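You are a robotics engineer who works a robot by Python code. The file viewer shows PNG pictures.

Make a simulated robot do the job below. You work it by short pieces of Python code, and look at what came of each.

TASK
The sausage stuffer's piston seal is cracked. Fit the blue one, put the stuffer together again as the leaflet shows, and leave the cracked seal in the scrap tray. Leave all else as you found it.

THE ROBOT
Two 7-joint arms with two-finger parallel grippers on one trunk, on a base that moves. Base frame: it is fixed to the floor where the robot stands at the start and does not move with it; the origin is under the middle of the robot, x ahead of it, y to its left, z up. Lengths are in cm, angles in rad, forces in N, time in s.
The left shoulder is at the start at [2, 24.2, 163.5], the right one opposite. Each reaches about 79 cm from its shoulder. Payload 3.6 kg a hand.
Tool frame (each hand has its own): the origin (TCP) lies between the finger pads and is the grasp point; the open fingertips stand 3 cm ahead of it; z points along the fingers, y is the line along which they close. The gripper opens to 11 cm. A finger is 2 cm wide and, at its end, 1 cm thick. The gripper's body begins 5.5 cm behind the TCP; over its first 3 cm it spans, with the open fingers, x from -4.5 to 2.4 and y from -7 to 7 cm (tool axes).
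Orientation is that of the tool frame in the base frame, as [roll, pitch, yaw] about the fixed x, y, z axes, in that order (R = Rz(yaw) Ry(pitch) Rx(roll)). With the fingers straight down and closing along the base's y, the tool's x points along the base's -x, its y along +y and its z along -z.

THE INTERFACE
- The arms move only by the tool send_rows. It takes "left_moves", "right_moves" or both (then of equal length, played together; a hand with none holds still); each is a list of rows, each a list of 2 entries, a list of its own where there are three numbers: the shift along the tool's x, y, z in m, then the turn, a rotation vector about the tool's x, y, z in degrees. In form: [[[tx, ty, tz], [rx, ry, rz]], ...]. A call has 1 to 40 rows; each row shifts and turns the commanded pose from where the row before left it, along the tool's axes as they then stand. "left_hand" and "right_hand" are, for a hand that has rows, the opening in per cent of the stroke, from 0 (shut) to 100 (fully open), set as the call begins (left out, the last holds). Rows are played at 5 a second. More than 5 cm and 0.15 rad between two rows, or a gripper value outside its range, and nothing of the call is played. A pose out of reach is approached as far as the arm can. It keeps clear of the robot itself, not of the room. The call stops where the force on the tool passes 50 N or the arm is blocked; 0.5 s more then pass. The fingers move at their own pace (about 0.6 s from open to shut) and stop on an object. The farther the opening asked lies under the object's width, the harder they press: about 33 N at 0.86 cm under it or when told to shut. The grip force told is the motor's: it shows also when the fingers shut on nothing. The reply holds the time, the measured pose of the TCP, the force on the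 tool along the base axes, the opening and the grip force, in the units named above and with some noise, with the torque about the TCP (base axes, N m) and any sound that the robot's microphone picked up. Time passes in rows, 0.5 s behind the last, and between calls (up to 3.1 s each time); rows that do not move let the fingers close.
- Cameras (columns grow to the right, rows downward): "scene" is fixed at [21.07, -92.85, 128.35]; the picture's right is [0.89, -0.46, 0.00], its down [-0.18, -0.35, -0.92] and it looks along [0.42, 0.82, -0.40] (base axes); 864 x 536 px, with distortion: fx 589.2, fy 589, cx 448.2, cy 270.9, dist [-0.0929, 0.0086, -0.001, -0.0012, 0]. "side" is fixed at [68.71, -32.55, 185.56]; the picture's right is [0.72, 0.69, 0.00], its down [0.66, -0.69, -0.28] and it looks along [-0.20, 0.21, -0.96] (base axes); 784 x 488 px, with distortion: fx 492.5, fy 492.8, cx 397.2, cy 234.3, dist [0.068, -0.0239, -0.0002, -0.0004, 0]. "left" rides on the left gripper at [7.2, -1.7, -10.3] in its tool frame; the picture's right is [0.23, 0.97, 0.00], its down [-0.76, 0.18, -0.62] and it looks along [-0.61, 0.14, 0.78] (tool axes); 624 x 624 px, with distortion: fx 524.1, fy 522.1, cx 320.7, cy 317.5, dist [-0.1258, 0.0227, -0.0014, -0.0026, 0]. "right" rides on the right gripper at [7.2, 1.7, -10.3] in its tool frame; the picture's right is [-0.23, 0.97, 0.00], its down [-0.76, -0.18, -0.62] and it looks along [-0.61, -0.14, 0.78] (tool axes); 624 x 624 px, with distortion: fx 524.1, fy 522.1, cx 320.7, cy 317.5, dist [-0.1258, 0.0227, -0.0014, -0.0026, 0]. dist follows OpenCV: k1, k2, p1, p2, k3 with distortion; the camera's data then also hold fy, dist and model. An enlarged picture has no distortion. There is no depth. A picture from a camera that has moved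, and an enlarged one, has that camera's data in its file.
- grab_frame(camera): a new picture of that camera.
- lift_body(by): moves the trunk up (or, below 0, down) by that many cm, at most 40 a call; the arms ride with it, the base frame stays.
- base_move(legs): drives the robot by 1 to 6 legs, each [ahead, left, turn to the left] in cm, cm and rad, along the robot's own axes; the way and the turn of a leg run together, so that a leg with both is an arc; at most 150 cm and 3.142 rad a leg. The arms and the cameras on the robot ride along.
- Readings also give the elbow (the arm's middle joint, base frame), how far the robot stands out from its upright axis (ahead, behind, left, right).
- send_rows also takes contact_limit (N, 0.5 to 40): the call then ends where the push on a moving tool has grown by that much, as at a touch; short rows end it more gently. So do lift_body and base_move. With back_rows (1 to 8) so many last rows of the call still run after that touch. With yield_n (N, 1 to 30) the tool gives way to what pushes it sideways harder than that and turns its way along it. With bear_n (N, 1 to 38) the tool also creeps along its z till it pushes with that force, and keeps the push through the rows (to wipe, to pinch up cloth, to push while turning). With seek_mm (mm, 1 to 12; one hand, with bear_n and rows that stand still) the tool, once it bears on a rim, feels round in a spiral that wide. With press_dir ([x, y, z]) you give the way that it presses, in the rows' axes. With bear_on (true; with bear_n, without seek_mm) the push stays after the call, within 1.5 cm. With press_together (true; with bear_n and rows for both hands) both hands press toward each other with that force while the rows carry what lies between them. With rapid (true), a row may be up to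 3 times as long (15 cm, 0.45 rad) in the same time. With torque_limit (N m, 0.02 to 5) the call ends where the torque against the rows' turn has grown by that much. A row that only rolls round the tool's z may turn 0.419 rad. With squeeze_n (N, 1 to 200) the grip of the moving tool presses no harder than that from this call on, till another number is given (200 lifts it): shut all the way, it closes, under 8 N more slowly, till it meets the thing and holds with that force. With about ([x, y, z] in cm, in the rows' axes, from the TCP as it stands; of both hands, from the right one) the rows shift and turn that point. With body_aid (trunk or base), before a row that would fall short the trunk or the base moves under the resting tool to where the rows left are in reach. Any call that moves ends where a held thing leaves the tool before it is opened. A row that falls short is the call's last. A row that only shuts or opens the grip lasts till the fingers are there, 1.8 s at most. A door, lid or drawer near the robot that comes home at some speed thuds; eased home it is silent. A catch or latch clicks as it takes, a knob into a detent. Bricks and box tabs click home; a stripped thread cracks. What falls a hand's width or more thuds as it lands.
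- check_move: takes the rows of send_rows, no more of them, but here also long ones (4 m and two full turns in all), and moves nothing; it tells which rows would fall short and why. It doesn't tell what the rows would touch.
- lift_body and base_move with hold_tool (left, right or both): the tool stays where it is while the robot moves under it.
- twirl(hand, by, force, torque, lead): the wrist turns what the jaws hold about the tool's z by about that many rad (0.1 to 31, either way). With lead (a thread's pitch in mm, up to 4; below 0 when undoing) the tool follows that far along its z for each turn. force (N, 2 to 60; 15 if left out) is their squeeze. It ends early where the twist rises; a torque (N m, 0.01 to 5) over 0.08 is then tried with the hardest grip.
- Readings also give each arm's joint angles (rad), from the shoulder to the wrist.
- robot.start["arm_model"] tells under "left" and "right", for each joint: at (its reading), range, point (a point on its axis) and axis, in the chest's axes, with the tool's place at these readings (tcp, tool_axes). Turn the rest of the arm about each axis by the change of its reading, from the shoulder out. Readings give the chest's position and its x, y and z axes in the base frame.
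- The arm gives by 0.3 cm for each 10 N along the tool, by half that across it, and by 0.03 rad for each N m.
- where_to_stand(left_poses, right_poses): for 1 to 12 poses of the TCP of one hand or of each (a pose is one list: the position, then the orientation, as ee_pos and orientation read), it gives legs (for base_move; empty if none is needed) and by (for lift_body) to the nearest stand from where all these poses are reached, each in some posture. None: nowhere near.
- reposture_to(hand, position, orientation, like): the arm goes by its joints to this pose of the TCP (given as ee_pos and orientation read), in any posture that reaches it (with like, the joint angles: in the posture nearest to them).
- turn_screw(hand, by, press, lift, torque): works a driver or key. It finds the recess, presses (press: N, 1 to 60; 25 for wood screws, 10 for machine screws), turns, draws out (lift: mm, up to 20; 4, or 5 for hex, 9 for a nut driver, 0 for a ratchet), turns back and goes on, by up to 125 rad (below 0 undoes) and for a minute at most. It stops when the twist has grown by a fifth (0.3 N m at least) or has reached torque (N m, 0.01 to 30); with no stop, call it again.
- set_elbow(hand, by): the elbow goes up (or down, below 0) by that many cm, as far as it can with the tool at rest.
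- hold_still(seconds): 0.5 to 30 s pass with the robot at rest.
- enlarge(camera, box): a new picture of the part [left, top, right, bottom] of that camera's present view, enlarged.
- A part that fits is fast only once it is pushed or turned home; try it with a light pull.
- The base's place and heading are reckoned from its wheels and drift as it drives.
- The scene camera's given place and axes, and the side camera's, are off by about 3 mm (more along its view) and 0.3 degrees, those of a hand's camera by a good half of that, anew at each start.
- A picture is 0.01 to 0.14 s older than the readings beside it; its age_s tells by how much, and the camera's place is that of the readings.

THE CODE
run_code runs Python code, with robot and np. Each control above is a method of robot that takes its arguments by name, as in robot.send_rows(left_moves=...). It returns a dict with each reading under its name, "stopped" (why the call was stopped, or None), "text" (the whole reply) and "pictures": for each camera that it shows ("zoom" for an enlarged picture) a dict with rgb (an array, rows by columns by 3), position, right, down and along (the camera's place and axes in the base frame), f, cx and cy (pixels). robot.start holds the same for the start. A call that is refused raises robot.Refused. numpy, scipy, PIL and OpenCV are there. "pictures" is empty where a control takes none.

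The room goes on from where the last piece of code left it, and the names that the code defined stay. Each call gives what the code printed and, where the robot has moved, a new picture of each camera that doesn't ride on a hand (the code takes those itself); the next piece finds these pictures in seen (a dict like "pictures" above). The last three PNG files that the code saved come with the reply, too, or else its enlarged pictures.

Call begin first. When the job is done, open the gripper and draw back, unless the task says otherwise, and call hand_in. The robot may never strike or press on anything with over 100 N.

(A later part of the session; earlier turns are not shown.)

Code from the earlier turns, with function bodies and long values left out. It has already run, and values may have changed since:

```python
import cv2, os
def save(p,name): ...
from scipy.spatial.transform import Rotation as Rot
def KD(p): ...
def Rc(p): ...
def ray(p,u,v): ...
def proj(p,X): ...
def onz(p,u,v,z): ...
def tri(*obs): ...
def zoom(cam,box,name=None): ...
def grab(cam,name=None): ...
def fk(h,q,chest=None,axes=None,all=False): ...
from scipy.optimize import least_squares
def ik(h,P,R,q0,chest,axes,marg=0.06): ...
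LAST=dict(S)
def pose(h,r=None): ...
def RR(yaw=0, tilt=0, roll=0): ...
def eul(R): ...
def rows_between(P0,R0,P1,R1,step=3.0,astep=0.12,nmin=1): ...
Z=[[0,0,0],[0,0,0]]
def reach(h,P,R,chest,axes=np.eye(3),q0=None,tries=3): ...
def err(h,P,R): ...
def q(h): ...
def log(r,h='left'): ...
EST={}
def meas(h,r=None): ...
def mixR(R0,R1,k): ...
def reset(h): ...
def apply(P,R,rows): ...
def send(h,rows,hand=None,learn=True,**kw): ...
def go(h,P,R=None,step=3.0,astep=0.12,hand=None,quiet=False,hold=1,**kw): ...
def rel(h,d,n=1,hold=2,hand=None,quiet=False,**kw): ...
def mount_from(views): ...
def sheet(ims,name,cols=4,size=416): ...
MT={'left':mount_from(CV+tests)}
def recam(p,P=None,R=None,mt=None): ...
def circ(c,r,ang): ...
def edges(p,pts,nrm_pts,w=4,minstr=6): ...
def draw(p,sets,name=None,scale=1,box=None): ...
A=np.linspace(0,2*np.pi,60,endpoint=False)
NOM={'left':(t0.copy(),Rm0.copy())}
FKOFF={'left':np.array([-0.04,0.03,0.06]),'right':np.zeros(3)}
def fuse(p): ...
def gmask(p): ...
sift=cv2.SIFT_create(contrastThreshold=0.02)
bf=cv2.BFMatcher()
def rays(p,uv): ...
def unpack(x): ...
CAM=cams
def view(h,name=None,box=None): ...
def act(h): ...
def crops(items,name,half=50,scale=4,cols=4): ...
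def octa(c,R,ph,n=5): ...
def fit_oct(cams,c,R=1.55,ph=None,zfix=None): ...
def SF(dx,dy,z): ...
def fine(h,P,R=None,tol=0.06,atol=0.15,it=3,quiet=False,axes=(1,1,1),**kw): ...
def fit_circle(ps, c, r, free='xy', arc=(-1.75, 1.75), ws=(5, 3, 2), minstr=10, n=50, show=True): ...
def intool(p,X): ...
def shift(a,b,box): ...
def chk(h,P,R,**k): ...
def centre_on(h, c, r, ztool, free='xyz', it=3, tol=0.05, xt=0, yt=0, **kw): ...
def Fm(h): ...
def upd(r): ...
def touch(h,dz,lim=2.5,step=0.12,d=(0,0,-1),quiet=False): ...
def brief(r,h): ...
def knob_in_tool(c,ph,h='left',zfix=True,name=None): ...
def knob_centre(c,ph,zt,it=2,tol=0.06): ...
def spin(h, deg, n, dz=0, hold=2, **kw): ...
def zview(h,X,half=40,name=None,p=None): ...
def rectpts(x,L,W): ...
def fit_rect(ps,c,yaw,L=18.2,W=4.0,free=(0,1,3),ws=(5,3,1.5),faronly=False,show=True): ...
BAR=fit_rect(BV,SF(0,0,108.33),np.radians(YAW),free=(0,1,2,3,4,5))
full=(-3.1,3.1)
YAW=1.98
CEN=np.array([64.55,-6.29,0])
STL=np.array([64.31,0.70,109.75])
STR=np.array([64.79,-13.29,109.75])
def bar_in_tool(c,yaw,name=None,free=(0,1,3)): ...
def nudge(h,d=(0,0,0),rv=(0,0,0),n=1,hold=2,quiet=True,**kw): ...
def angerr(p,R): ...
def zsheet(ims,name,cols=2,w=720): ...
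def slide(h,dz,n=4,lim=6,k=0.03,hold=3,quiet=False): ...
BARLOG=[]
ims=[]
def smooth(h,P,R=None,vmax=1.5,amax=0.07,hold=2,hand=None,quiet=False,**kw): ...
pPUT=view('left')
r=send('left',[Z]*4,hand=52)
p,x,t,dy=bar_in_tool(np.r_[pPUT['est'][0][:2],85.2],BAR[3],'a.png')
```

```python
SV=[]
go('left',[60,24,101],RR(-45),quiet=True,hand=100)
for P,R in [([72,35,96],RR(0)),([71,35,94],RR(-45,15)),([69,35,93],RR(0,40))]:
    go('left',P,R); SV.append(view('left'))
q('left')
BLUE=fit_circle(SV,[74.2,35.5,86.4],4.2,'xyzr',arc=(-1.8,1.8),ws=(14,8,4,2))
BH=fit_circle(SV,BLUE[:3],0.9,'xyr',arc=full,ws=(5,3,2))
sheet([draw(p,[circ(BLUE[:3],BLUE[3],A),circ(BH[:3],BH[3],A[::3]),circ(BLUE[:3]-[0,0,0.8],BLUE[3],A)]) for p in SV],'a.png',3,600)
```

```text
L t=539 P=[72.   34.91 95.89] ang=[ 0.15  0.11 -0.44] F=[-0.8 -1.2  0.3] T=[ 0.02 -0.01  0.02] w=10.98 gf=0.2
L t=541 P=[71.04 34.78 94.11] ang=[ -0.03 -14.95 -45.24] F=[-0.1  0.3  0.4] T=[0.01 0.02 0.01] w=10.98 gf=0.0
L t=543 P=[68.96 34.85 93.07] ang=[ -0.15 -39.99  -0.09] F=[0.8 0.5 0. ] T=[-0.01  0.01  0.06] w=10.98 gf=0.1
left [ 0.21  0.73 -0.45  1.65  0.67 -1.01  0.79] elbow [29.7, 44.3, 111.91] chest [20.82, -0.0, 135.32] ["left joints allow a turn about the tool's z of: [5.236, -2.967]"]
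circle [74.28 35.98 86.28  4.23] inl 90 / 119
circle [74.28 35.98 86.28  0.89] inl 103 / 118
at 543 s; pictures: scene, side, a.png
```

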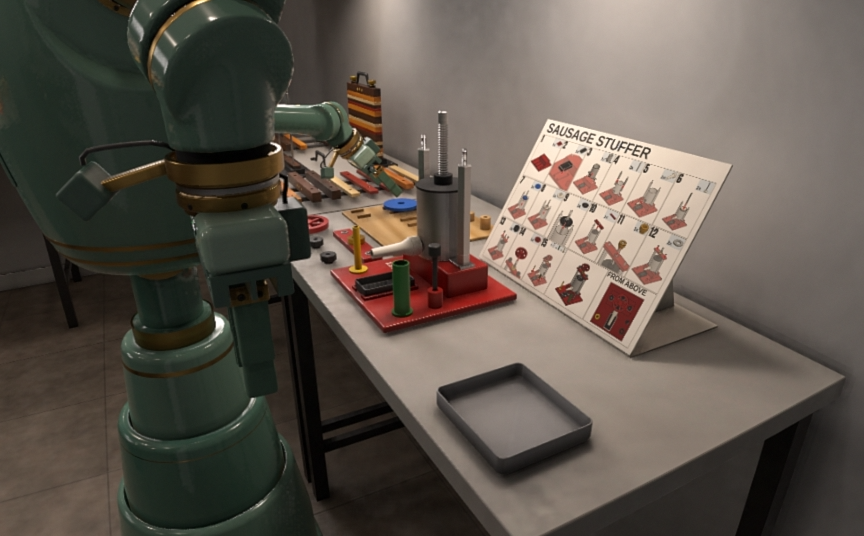

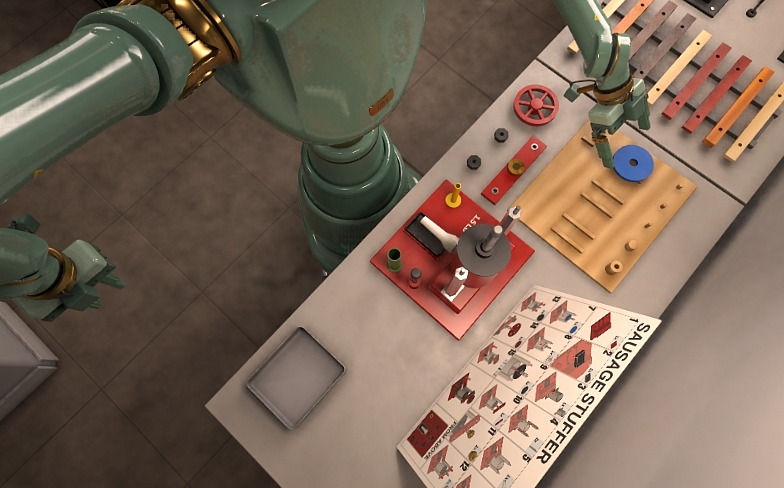

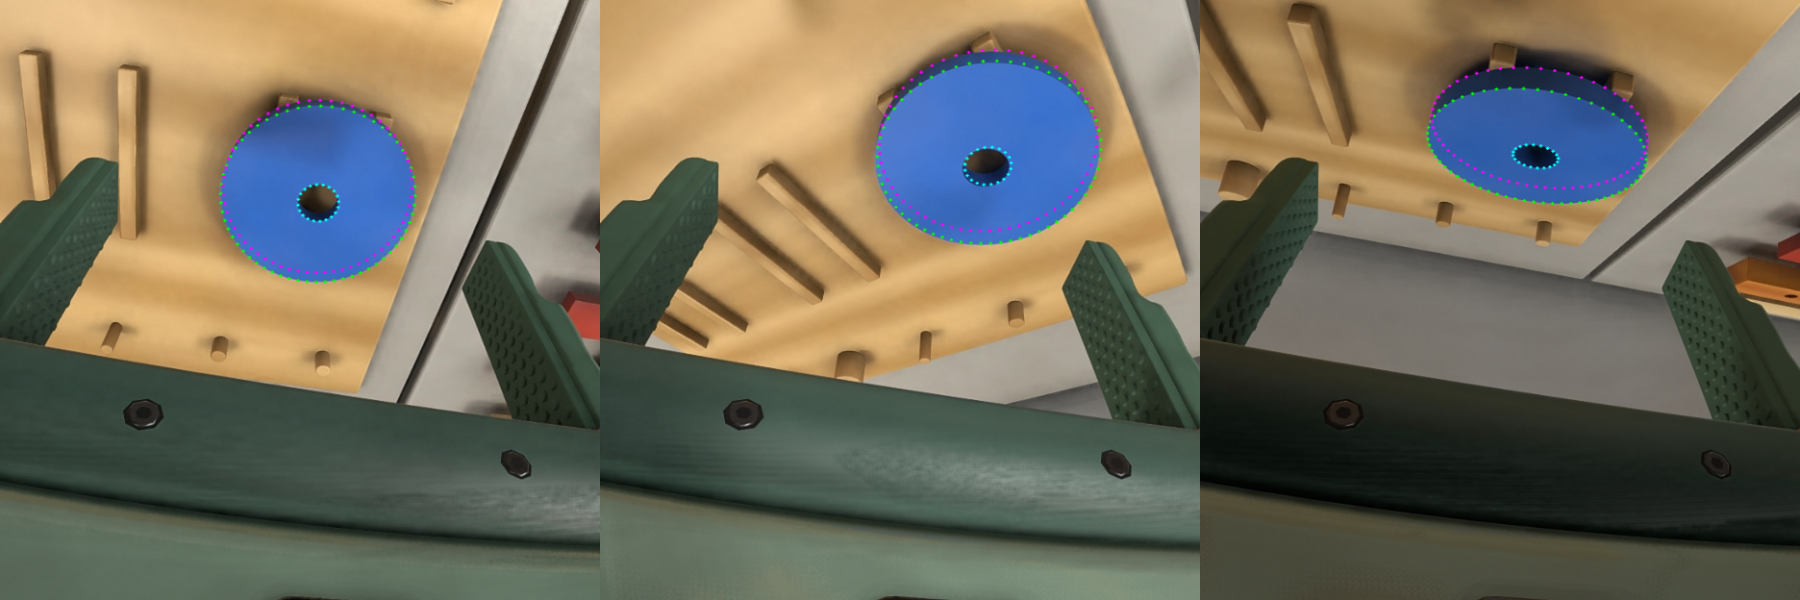

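```python
go('left',[64,24,108],RR(0,20),quiet=True,step=4)
go('left',[58,6,120],RR(0,0),quiet=True,step=4)
LV=[]
for P,R in [([64,-5,119],RR(-60)),([64,-6.3,119],RR(0)),([56,-6.3,113],RR(0,20)),([56,-6.3,108],RR(0,40))]:
    if P[2]<115: go('left',[56,-6.3,EST['left']['P'][2]],quiet=True)
    go('left',P,R); LV.append(view('left'))
q('left')
LID=fit_circle(LV[:3],CEN+[0,0,102.1],4.65,'xyzr',arc=(-1.7,1.7),ws=(10,6,3,2))
sheet([draw(p,[circ(LID[:3],LID[3],A),circ(CEN+[0,0,103.7],1.5,A[::2])]) for p in LV],'a.png',2,700)
zl=zoom('scene',[405,150,485,210],'b.png')
```

```text
L t=548 P=[ 63.92  -5.09 119.04] ang=[  0.15   0.34 -60.42] F=[0.  0.1 0.3] T=[ 0.04  0.   -0.03] w=10.98 gf=0.1
L t=551 P=[ 64.15  -6.4  118.94] ang=[ 0.26 -0.06 -0.09] F=[0.1 0.3 1. ] T=[-0.01  0.    0.02] w=10.98 gf=0.1
L t=553 P=[ 55.88  -6.43 113.01] ang=[  0.21 -20.    -0.09] F=[-0.4  0.2 -0.6] T=[0.02 0.03 0.01] w=10.98 gf=0.0
L t=554 P=[ 56.1   -6.29 107.92] ang=[  0.21 -40.22   0.03] F=[ 0.2 -0.3  0. ] T=[ 0.01  0.02 -0.01] w=10.98 gf=0.0
left [ 1.39 -0.02 -1.82  1.93  1.38 -2.15  2.74] elbow [53.03, 20.76, 127.49] chest [20.98, -0.05, 135.25] ["left joints allow a turn about the tool's z of: [5.76, -1.047]"]
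circle [ 64.59  -6.24 102.57   4.67] inl 106 / 126
at 554 s; pictures: scene, side, a.png, b.png
```

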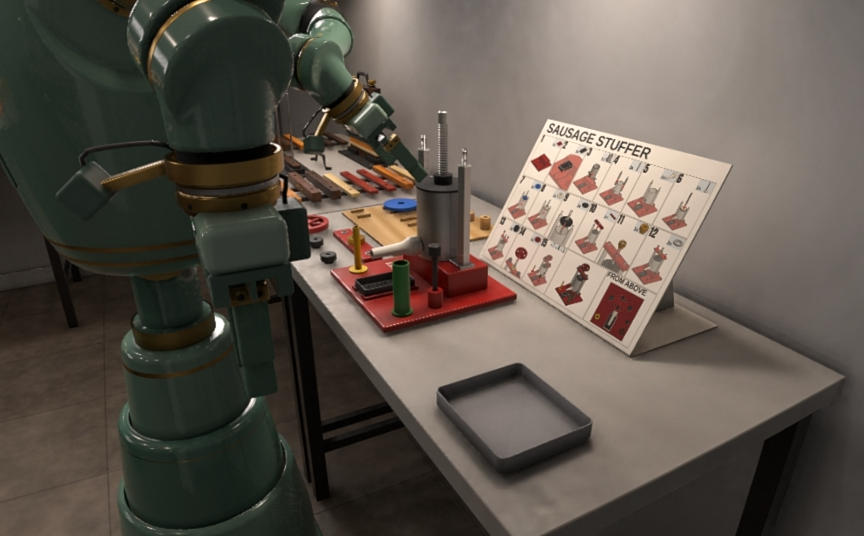

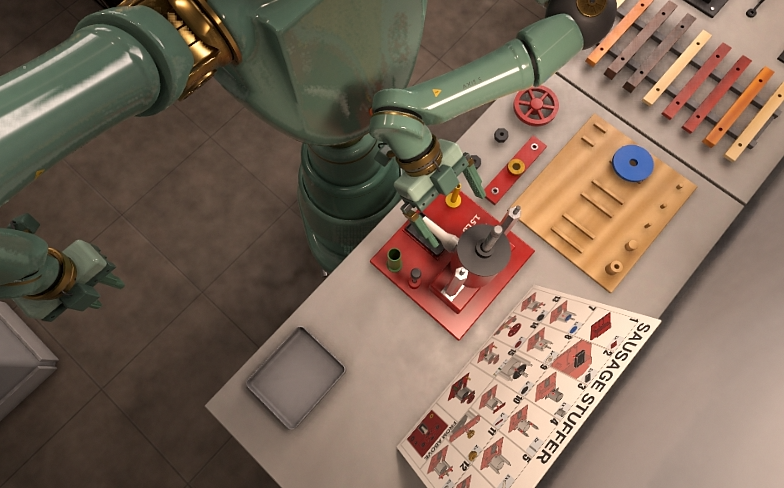

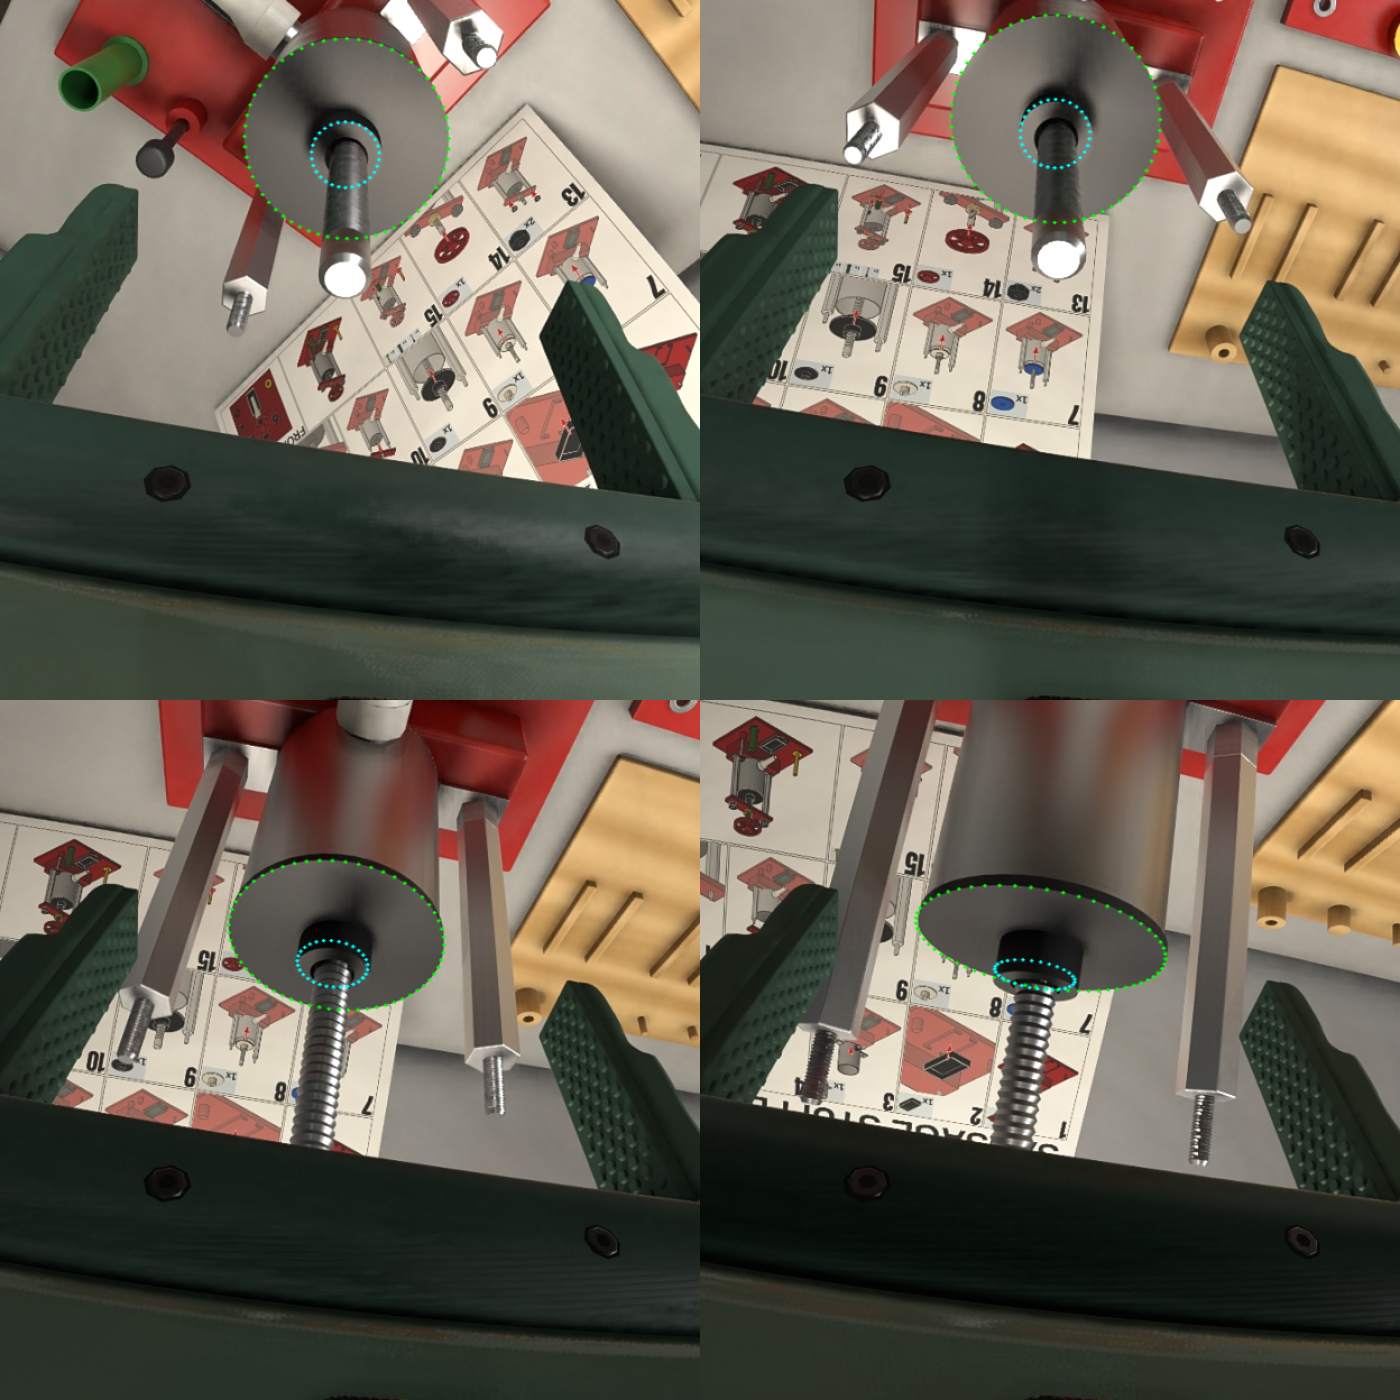

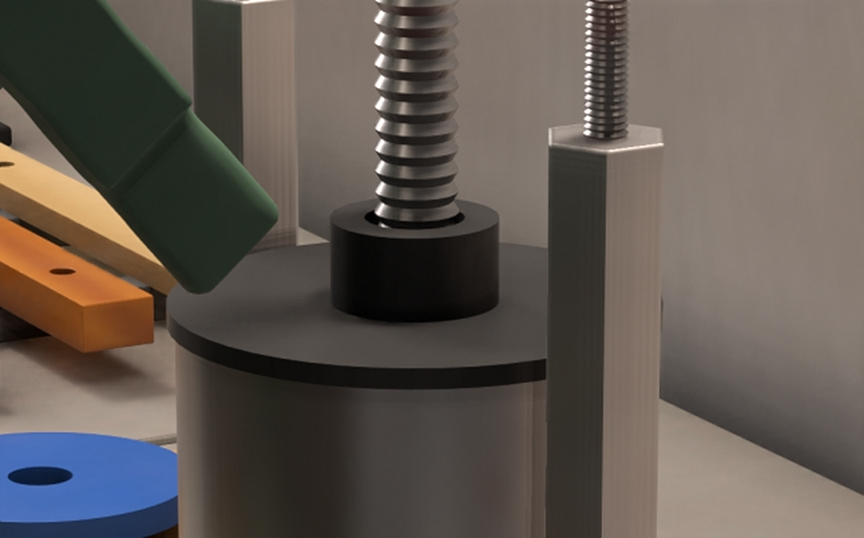

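```python
go('left',[55,8,114],RR(0,20),quiet=True)
go('left',[56,26,118],RR(0),step=4); q('left')
ch=np.array(LAST['chest position']);ax=LAST['chest axes']
for P,R in [([52,-34,108],RR(0,45)),([63,-6.3,104.5],RR(2,45)),([63,-6.3,104.5],RR(20,45)),([63,-6.3,118],RR(2,45)),([63,-6.3,118],RR(20,45)),([54,-29,87],RR(0,45)),([66,-29,87],RR(0,45)),([53,-46,87],RR(0,45))]:
    for q0 in ([0.5,0.8,-0.8,2.0,1.0,-1.2,0.8],):
        qq,e=ik('right',np.array(P,float),R,q0,ch,ax); print(P,round(e,2),qq,fk('right',qq,ch,ax,True)[2][3])
```

```text
L t=558 P=[ 55.92  26.   118.11] ang=[-0.15  0.17 -0.15] F=[0.6 0.6 0.5] T=[0.02 0.02 0.02] w=10.98 gf=0.1
left [ 1.56  1.09 -1.46  2.17  2.26 -2.01  1.76] elbow [39.99, 50.03, 134.81] chest [20.89, -0.12, 135.5] ["left joints allow a turn about the tool's z of: [5.236, -1.396]"]
[52, -34, 108] 2.37 [-0.75  2.09 -0.19  2.45 -0.01 -0.99  2.53] [ 35.28 -51.71 144.02]
[63, -6.3, 104.5] 0.0 [ 0.46  0.29 -0.96  2.04  0.5  -1.92  1.57] [ 36.85 -30.91 108.25]
[63, -6.3, 104.5] 0.0 [ 0.56  0.47 -1.03  2.08  0.63 -1.6   1.3 ] [ 38.43 -36.38 111.15]
[63, -6.3, 118] 0.0 [ 0.83  0.27 -0.96  2.21  1.23 -2.57  2.07] [ 45.79 -30.37 115.09]
[63, -6.3, 118] 0.0 [ 0.83  0.41 -0.91  2.26  1.15 -2.13  1.57] [ 44.95 -34.76 115.97]
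[54, -29, 87] 0.0 [-0.08  0.87 -0.79  1.91 -0.08 -0.91  1.56] [ 22.09 -46.89 113.73]
[66, -29, 87] 0.0 [ 0.16  0.64 -0.65  1.59  0.22 -0.82  1.09] [ 28.22 -41.53 109.85]
[53, -46, 87] 0.0 [-0.4   1.05 -0.34  1.68 -0.02 -0.32  1.25] [ 18.21 -50.82 119.37]
at 558 s; pictures: scene, side
```

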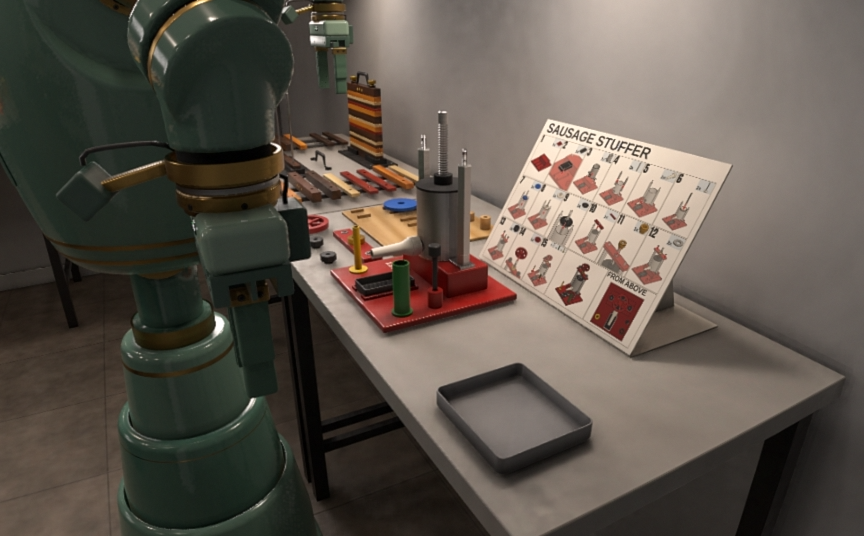

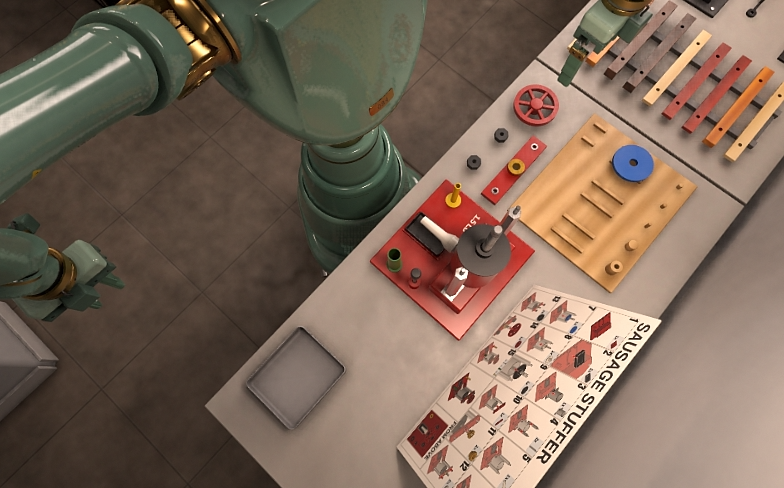

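```python
P=np.array([50,-52,110.]);R=RR(0,15)
qq,e=ik('right',P,R,[0.7,1.2,-1.0,2.1,1.5,-1.5,0.9],ch,ax); print(qq,e,fk('right',qq,ch,ax,True)[2][3])
try:
    r=upd(robot.reposture_to(hand='right',position=P.tolist(),orientation=eul(R),like=qq.tolist())); reset('right'); brief(r,'right'); q('right'); brief(r,'left')
except robot.Refused as ex: print('refused',ex)
```

```text
[ 0.51  1.91 -0.97  2.05  1.79 -0.89  0.51] 0.0026084473424479895 [ 20.45 -54.54 143.34]
R t=560 P=[ 50.07 -51.95 110.  ] ang=[ -0.21 -14.95  -0.26] F=[0.  1.  0.9] T=[ 0.03 -0.02  0.  ] w=3.33 gf=0.0
right [ 0.47  1.92 -0.94  2.05  1.8  -0.88  0.51] elbow [20.54, -54.18, 143.81] chest [20.91, -0.09, 135.3] []
L t=560 P=[ 55.89  26.01 118.13] ang=[-0.15  0.06 -0.15] F=[-0.8  0.1 -0.9] T=[0.01 0.   0.  ] w=10.98 gf=0.1
at 560 s; pictures: scene, side
```

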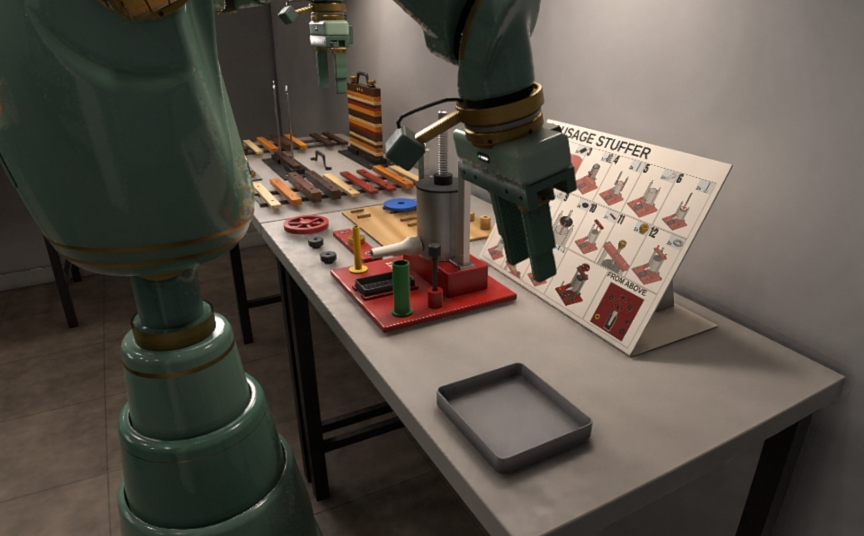

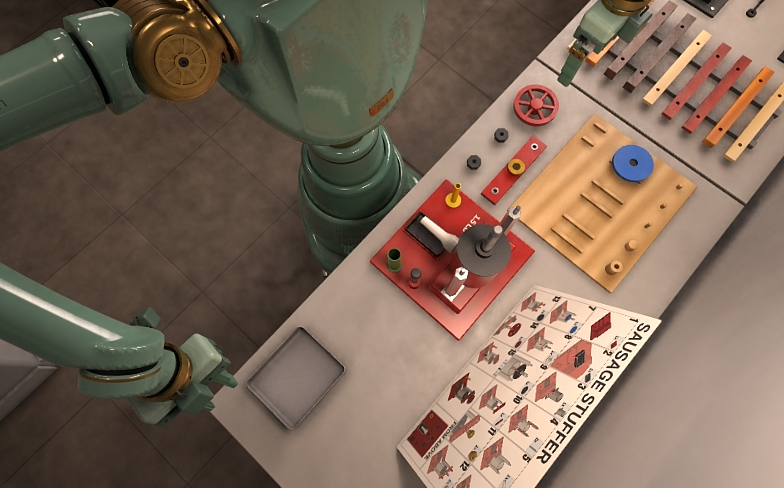

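```python
go('right',[54,-46,104],RR(0),hand=100); TV=[view('right','b.png')]
go('right',[58,-34,116],RR(0),quiet=True,step=4)
RV=[]
for P,R in [([64,-22,120],RR(0)),([64.5,-7,120],RR(0)),([64.5,-7,120],RR(65)),([64.5,-7,120],RR(110)),([64.5,-6,120],RR(-40)),([58,-7,119],RR(10,15)),([57,-7,113],RR(5,25)),([56,-7,108],RR(2,45))]:
    r=go('right',P,R,hold=2); RV.append(view('right'))
    if r['stopped']: break
q('right')
sheet([draw(p,[circ(LID[:3],LID[3],A),[STL,STR]]) for p in RV],'a.png',4,440)
```

```text
R t=561 P=[ 53.69 -45.68 103.75] ang=[ 0.21 -0.06  0.38] F=[-0.1  0.5 -0.6] T=[ 0.    0.03 -0.03] w=11.02 gf=0.0
R t=564 P=[ 64.18 -22.42 120.13] ang=[0.15 0.06 0.15] F=[ 0.59  0.19 -0.02] T=[ 0.    0.01 -0.01] w=11.02 gf=0.0
R t=567 P=[ 64.59  -7.21 119.83] ang=[0.26 0.06 0.15] F=[ 0.21 -0.07 -0.03] T=[ 0.02 -0.01  0.02] w=11.02 gf=0.1
R t=569 P=[ 64.59  -6.88 119.98] ang=[ 0.03  0.   64.95] F=[ 0.   -0.13 -0.22] T=[-0.01  0.04 -0.01] w=11.02 gf=0.0
R t=571 P=[ 64.62  -6.93 119.93] ang=[  0.32   0.   109.87] F=[-0.43 -0.1   0.03] T=[0. 0. 0.] w=11.02 gf=0.1
R t=576 P=[ 64.44  -6.04 120.06] ang=[ -0.15  -0.17 -40.14] F=[ 0.14  0.38 -0.6 ] T=[-0.03 -0.02  0.01] w=11.02 gf=0.2
R t=578 P=[ 58.03  -7.1  119.16] ang=[ -0.15 -14.9   10.12] F=[-0.16  0.06 -0.02] T=[-0.01 -0.01 -0.04] w=11.02 gf=0.1
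R t=580 P=[ 56.95  -7.07 112.87] ang=[ -0.03 -24.98   5.13] F=[ 0.16  0.38 -0.52] T=[-0.01  0.02  0.  ] w=11.02 gf=0.0
R t=581 P=[ 55.91  -7.27 107.97] ang=[ -0.15 -45.26   1.87] F=[ 0.6   0.07 -0.1 ] T=[-0.01 -0.03 -0.02] w=11.02 gf=0.1
right [ 1.39  0.41 -1.94  2.32  1.1  -2.11  2.69] elbow [51.31, -34.42, 128.09] chest [20.88, -0.04, 135.39] ["right joints allow a turn about the tool's z of: [1.92, -6.109]"]
at 581 s; pictures: scene, side, b.png, a.png
```

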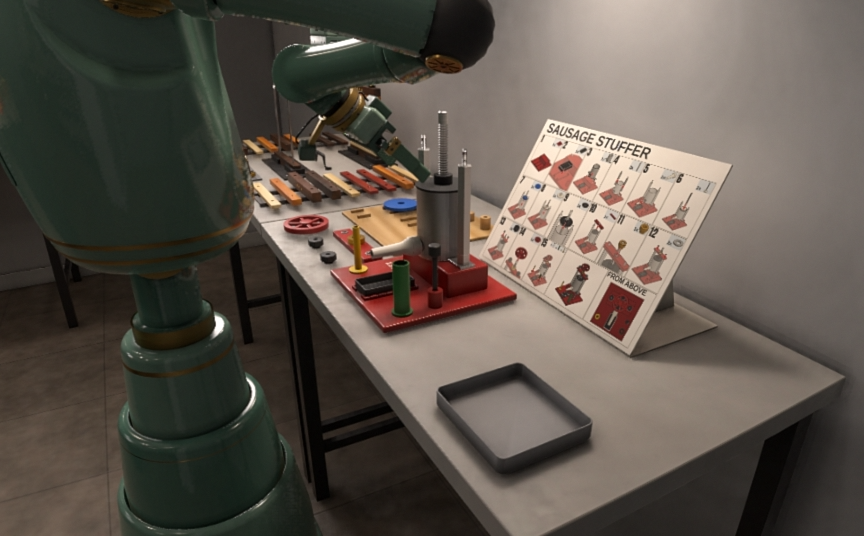

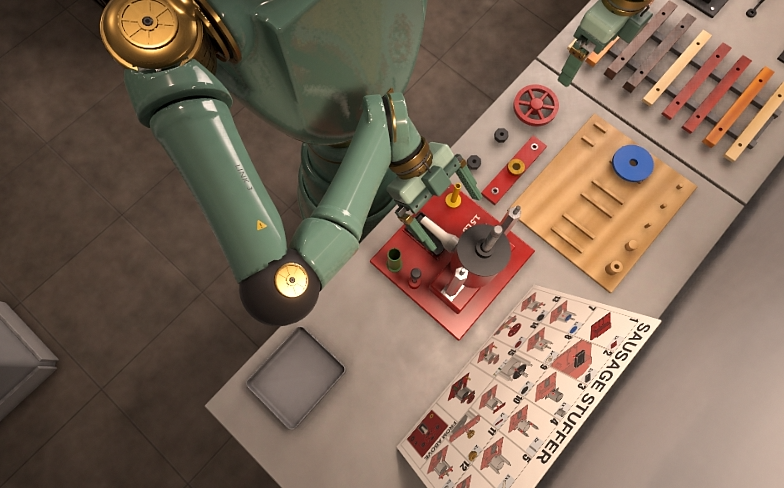

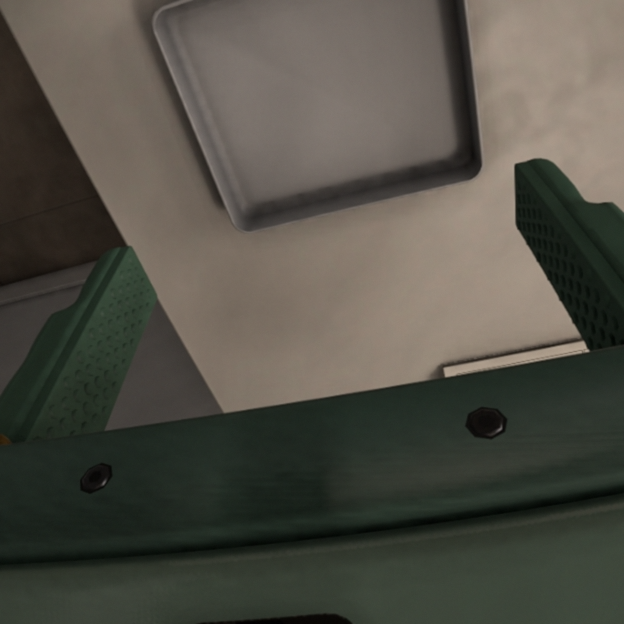

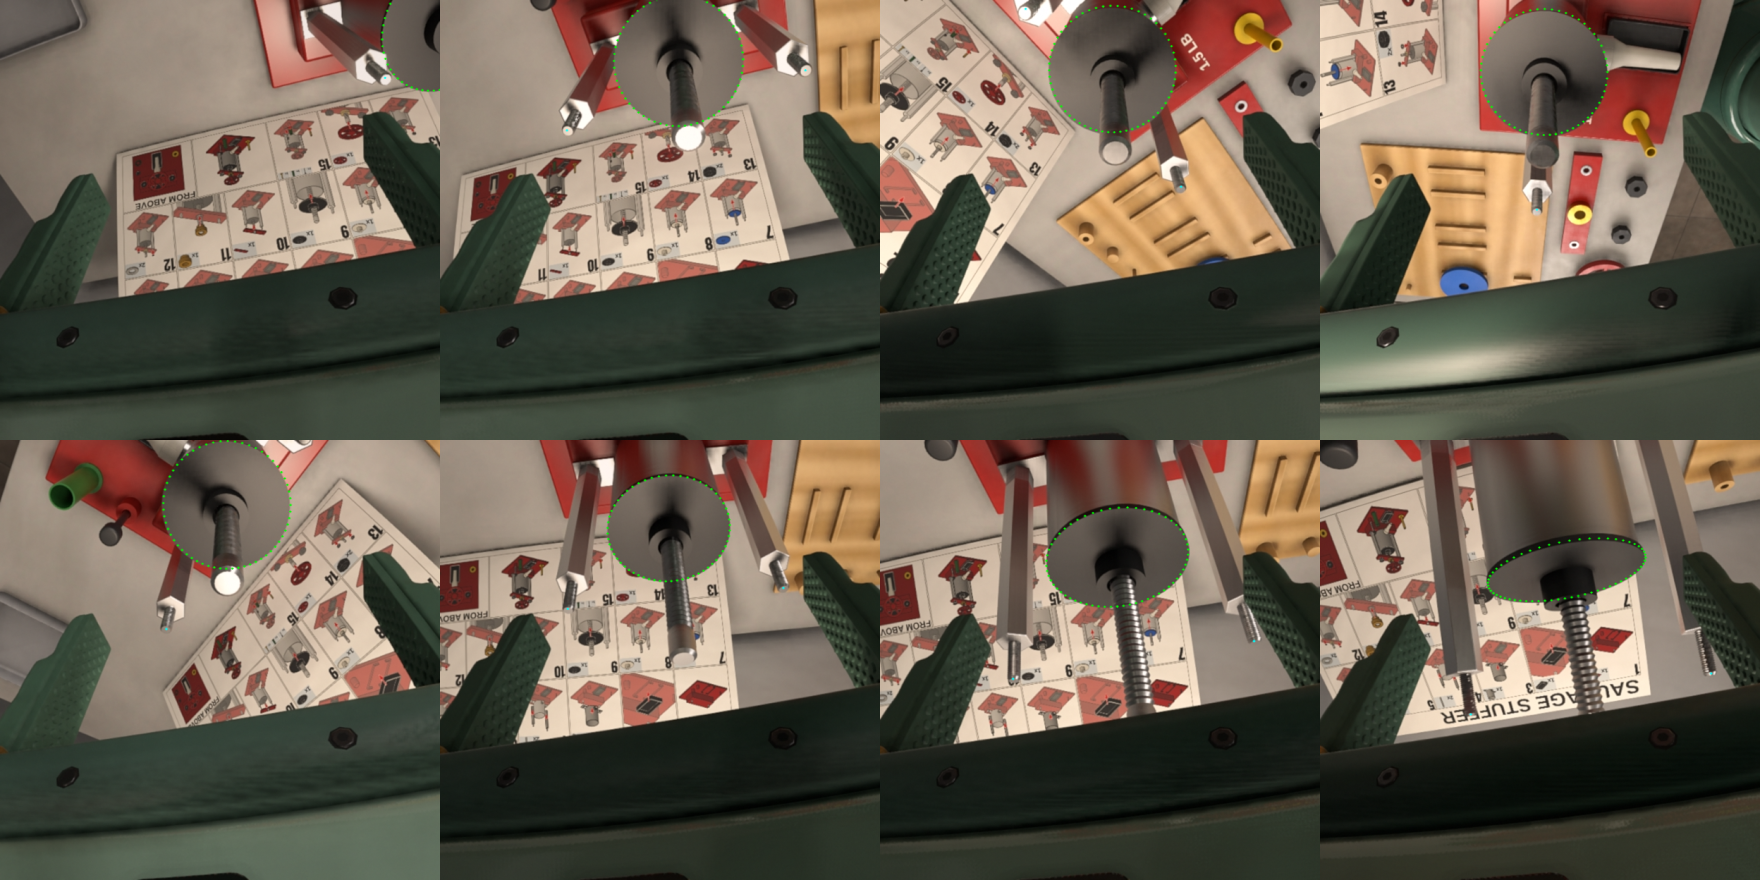

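```python
def gmask2(p):
    m=gmask(p); return m if p['h']=='left' else m[:,::-1].copy()
def feats(p):
    g=cv2.cvtColor(np.asarray(p['rgb']),cv2.COLOR_RGB2GRAY); k,d=sift.detectAndCompute(g,gmask2(p)); return np.array([x.pt for x in k])-0.25,d
REFV=list(CAM)+LV; REFK=[feats(p) for p in REFV]; RKs=[feats(p) for p in RV]
M3=[]
for i,p in enumerate(RV):
    for j,pj in enumerate(REFV):
        ms=[a for a,b in bf.knnMatch(RKs[i][1],REFK[j][1],k=2) if a.distance<0.7*b.distance]
        if len(ms)<5: continue
        a=rays(p,RKs[i][0][[m.queryIdx for m in ms]]);db=rays(pj,REFK[j][0][[m.trainIdx for m in ms]])@Rc(pj).T
        bl=pj['position']-p['position']
        if np.linalg.norm(bl)<3: continue
        n=np.cross(bl,a@Rc(p).T);n/=np.linalg.norm(n,axis=1,keepdims=True); ok=np.abs((n*db).sum(1))*524<8
        if ok.sum()>=5: M3.append((i,pj['position'],a[ok][:40],db[ok][:40]))
print(len(M3),sum(len(m[2]) for m in M3))
tr,Rr=NOM['right']; N=len(RV)
def unp(x):
    mt=(tr+x[:3],Rr@Rot.from_rotvec(x[3:6]).as_matrix())
    return mt,[recam(p,p['est'][0]+x[6+6*k:9+6*k],Rot.from_rotvec(x[9+6*k:12+6*k]).as_matrix()@p['est'][1],mt) for k,p in enumerate(RV)]
x=np.zeros(6+6*N)
for w in (5,3,2):
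    mt,cams=unp(x);EP=[]
    for p in cams:
        a0=np.arctan2(*(LID[:3]-p['position'])[[1,0]]); an=a0+np.linspace(-1.6,1.6,50)
        e,ok=edges(p,circ(LID[:3],LID[3],an),circ(LID[:3],LID[3]+.1,an),w=w,minstr=12); EP.append(rays(p,e[ok]) if ok.any() else np.zeros((0,3)))
    def f(x):
        mt,cams=unp(x); d=x[6:].reshape(-1,6); out=[x[:3]/0.2,x[3:6]/0.004,d[:,:3].ravel()/0.05,d[:,3:].ravel()/0.0008]
        rob=lambda e: np.sign(e)*np.sqrt(np.log1p(e*e))
        for k,p in enumerate(cams[:-1]):
            D=EP[k]@Rc(p).T; Q=p['position']+D*((LID[2]-p['position'][2])/D[:,2])[:,None]; out.append(rob((np.linalg.norm(Q[:,:2]-LID[:2],axis=1)-LID[3])/0.03)*0.5)
        for i,o,a,db in M3:
            n=np.cross(o-cams[i]['position'],a@Rc(cams[i]).T);n/=np.linalg.norm(n,axis=1,keepdims=True); out.append(rob((n*db).sum(1)*524/0.7)*0.4)
        return np.concatenate(out)
    s=least_squares(f,x,x_scale=np.r_[[.1]*3,[.002]*3,np.tile([.05]*3+[.001]*3,N)],max_nfev=15); x=s.x
    print(s.cost,x[:3],np.degrees(x[3:6]))
print(x[6:].reshape(-1,6)*[1,1,1,57,57,57]); print(np.sqrt(np.diag(np.linalg.inv(s.jac.T@s.jac)))[:6]*[1,1,1,57,57,57])
MT['right']=unp(x)[0]
print('fk-tool right',np.mean([p['fk'][0]-p['tool'][0] for p in RV],0))
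```

```text
113 4082
167.927097558335 [0.07 0.07 0.14] [-0.09 -0.12  0.11]
162.6510471247537 [0.08 0.07 0.14] [-0.09 -0.12  0.11]
159.49967381932458 [0.08 0.07 0.14] [-0.09 -0.12  0.11]
[[-0.01  0.03 -0.    0.02  0.02 -0.  ]
 [ 0.04 -0.04  0.06 -0.02 -0.02 -0.  ]
 [-0.03 -0.04 -0.07  0.    0.04 -0.  ]
 [ 0.01 -0.04 -0.04 -0.02  0.01 -0.  ]
 [ 0.06  0.01 -0.   -0.01  0.01 -0.03]
 [ 0.01 -0.02  0.02 -0.02 -0.02  0.02]
 [ 0.02 -0.05  0.01 -0.02 -0.02 -0.01]
 [-0.03  0.02  0.01 -0.01  0.    0.01]]
[0.03 0.03 0.03 0.04 0.03 0.03]
fk-tool right [-0.04  0.    0.04]
at 581 s; pictures: none, as the robot has not moved
```

```python
FKOFF['right']=np.array([-0.04,0,0.04])
zh=zoom('scene',[270,70,470,200],'a.png')
Pa,Ra=act('right'); print(Pa)
def toolpts(P,R,pts): return P+np.array(pts,float)@R.T
tp=toolpts(Pa,Ra,[[7.2,1.7,-10.3],[1,-6.5,3],[-1,-6.5,3],[2.4,-7,-5.5],[-2.4,-7,-5.5],[-4.5,-1.5,-5.5],[10,1.7,-10.3],[10,1.7,-13]])
draw(zh,[tp],'a.png',1.6)
```

```text
[ 55.95  -7.25 108.04]
at 581 s; pictures: a.png
```

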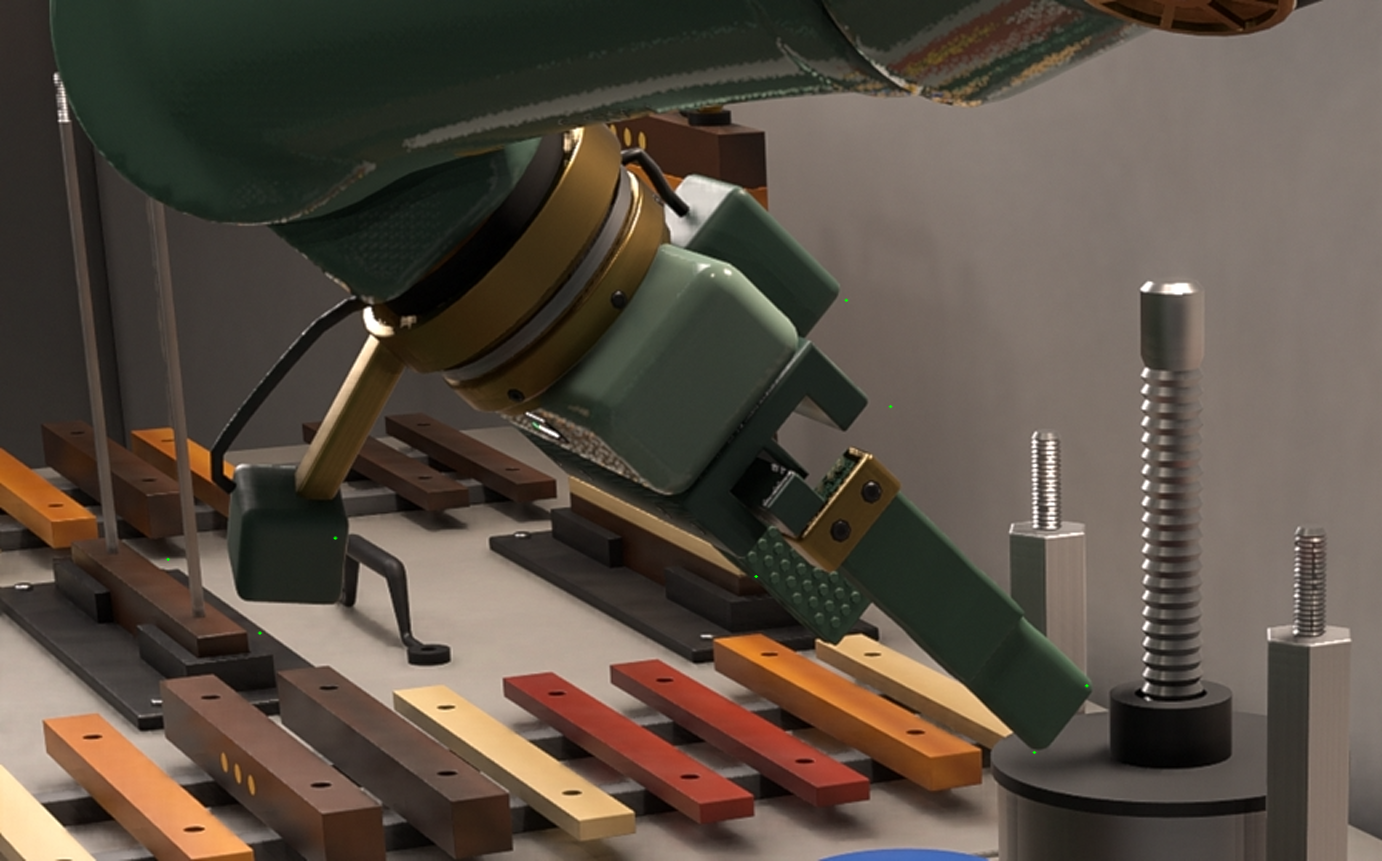

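```python
def corner(R): return R@np.array([1.0,0,3.0])+np.array([0,0,0.1])
R45=RR(YAW,45)
LIDC=LID[:3].copy()
TL=LIDC+[0,0,0.22]-corner(R45); print(TL)
go('right',TL-4.5*R45[:,2],R45,hand=43,step=2); q('right')
r=upd(robot.set_elbow(hand='right',by=6)); q('right')
fine('right',TL-4.5*R45[:,2],R45,tol=0.12,atol=0.3,it=2)
rel('right',3.7*R45[:,2],n=5,contact_limit=4)
p=view('right'); x=fit_circle(p,LID[:3],LID[3],'xy',arc=(1.2,5.0),ws=(4,2)); print(p['est'][0],TL-0.8*R45[:,2],angerr(p,R45))
draw(p,[circ(LID[:3],LID[3],A),circ(LID[:3]+[0,0,1.6],1.6,A[::2])],'a.png',1.5); zoom('scene',[395,140,485,205],'b.png')
```

```text
[ 63.17  -6.29 105.52]
R t=582 P=[ 60.11  -6.47 108.71] ang=[ -0.21 -44.98   1.92] F=[-0.1 -0.8  0.5] T=[ 0.01 -0.03 -0.03] w=4.74 gf=0.1
right [ 1.42  0.42 -1.89  2.2   1.07 -1.95  2.52] elbow [51.68, -34.19, 129.06] chest [20.9, -0.04, 135.39] ["right joints allow a turn about the tool's z of: [1.92, -5.934]"]
right [ 1.64  0.33 -2.09  2.21  1.1  -1.8   2.65] elbow [53.18, -32.2, 134.7] chest [20.99, -0.01, 135.31] []
fine right at [ 59.95  -6.46 108.71] err [ 0.04  0.06 -0.01] [0.07 0.05 0.13] n 1
R t=585 P=[ 62.51  -6.41 106.09] ang=[ -0.09 -45.15   1.92] F=[-0.13  0.11 -0.19] T=[0.02 0.02 0.03] w=4.74 gf=0.1
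circle [ 64.67  -6.21 102.57   4.67] inl 26 / 36
[ 62.46  -6.41 106.14] [ 62.61  -6.31 106.08] [0.1  0.06 0.14]
at 585 s; pictures: scene, side, a.png, b.png
```

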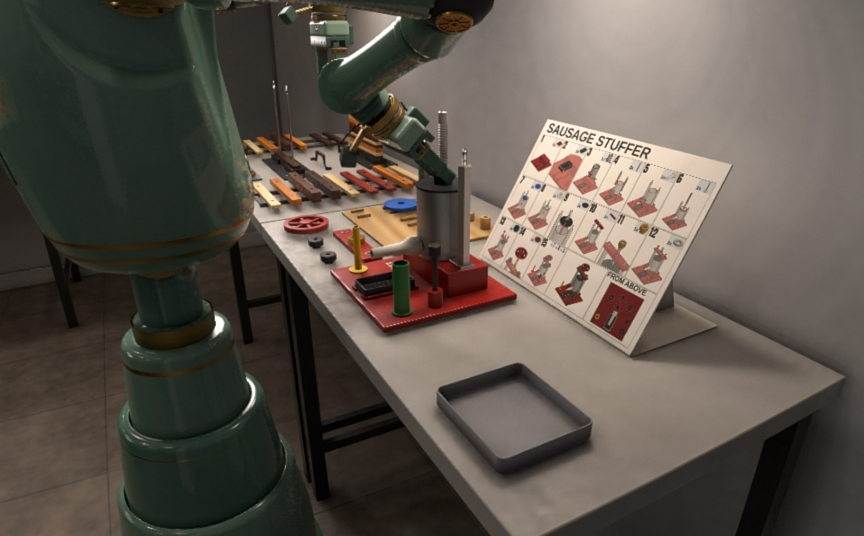

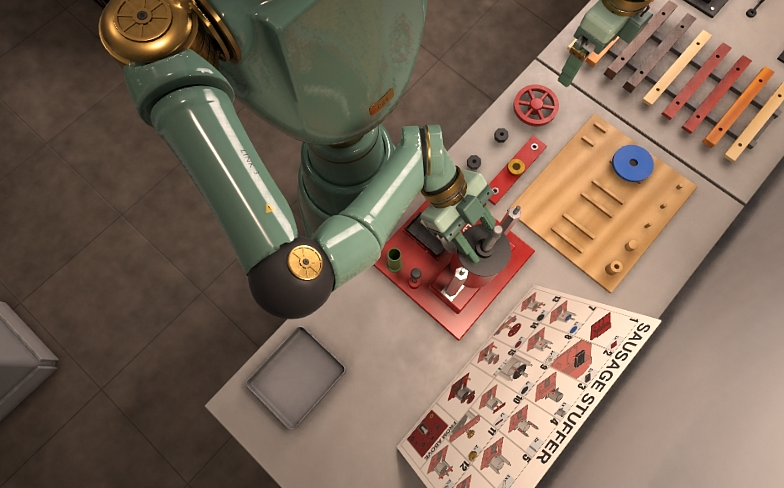

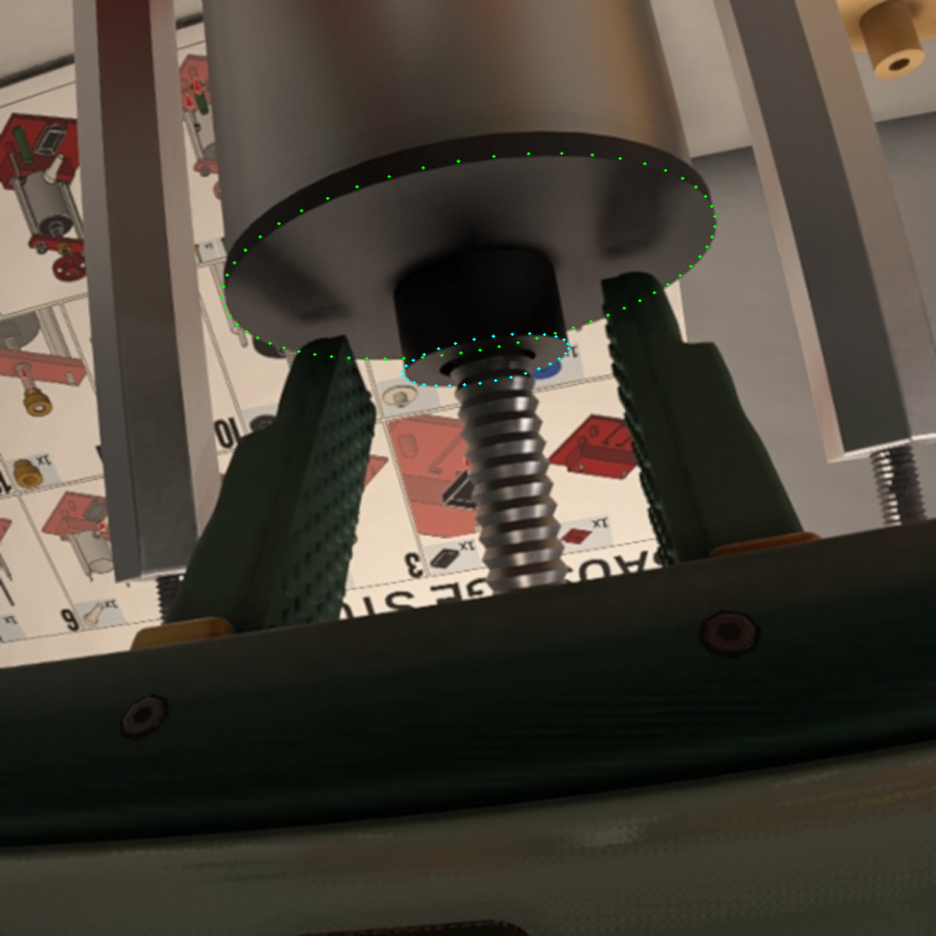

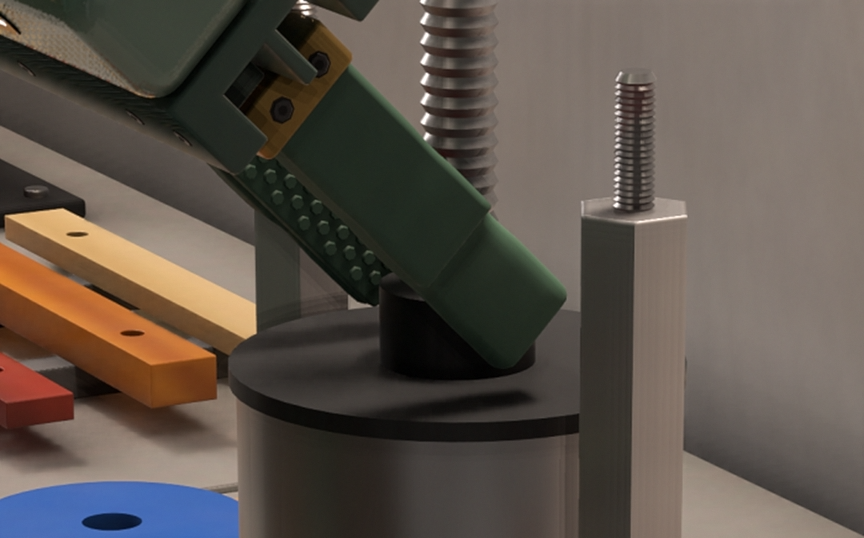

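```python
nudge('right',TL-p['est'][0]+[0.03,0.02,0],n=3,contact_limit=4,quiet=False)
p=view('right'); print(p['est'][0])
r=send('right',[Z]*6,hand=0,squeeze_n=10); brief(r,'right')
r=send('right',[Z]*4,hand=0,squeeze_n=200); brief(r,'right')
pLID=view('right'); print(pLID['est'][0],angerr(pLID,R45)); LID_T=intool(pLID,LID[:3]); print('lid in tool',LID_T)
ims=[zoom('scene',[395,140,485,205])]
for dz in (0.25,0.25,0.5):
    r=slide('right',dz,lim=9); ims.append(zoom('scene',[395,140,485,205]))
    if r['stopped'] or abs(Fm('right')[2])>10: break
zsheet(ims,'a.png'); view('right','b.png');
```

```text
R t=587 P=[ 63.18  -6.16 105.43] ang=[ -0.02 -45.15   1.92] F=[-0.1  -0.85  2.62] T=[ 0.01 -0.01  0.  ] w=4.74 gf=0.1 STOP stopped in row 5 (right hand): the force on the tool changed by as much as 
[ 63.2   -6.21 105.53]
R t=589 P=[ 63.14  -6.16 105.43] ang=[ -0.02 -45.15   1.81] F=[ 0.06 -0.28  1.83] T=[-0.02 -0.01 -0.01] w=3.15 gf=8.8
R t=590 P=[ 63.14  -6.16 105.43] ang=[ -0.02 -45.15   1.81] F=[-0.2  -0.81  1.91] T=[ 0.01 -0.04  0.  ] w=3.13 gf=31.5
[ 63.17  -6.25 105.51] [0.02 0.1  0.15]
lid in tool [ 1.08 -0.03  3.07]
R t=592 P=[ 63.32  -6.26 105.53] ang=[  0.03 -45.09   1.81] F=[0.14 0.02 0.17] T=[ 0.    0.   -0.03] w=3.13 gf=32.0
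R t=593 P=[ 63.32  -6.03 105.77] ang=[ -0.09 -45.09   1.92] F=[-0.27 -0.56 -0.73] T=[-0.05 -0.01 -0.01] w=3.13 gf=31.8
R t=595 P=[ 63.17  -6.25 106.37] ang=[  0.03 -45.09   1.81] F=[ 0.06 -0.34 -0.9 ] T=[0.   0.06 0.02] w=3.13 gf=31.5
at 595 s; pictures: scene, side, a.png, b.png
```

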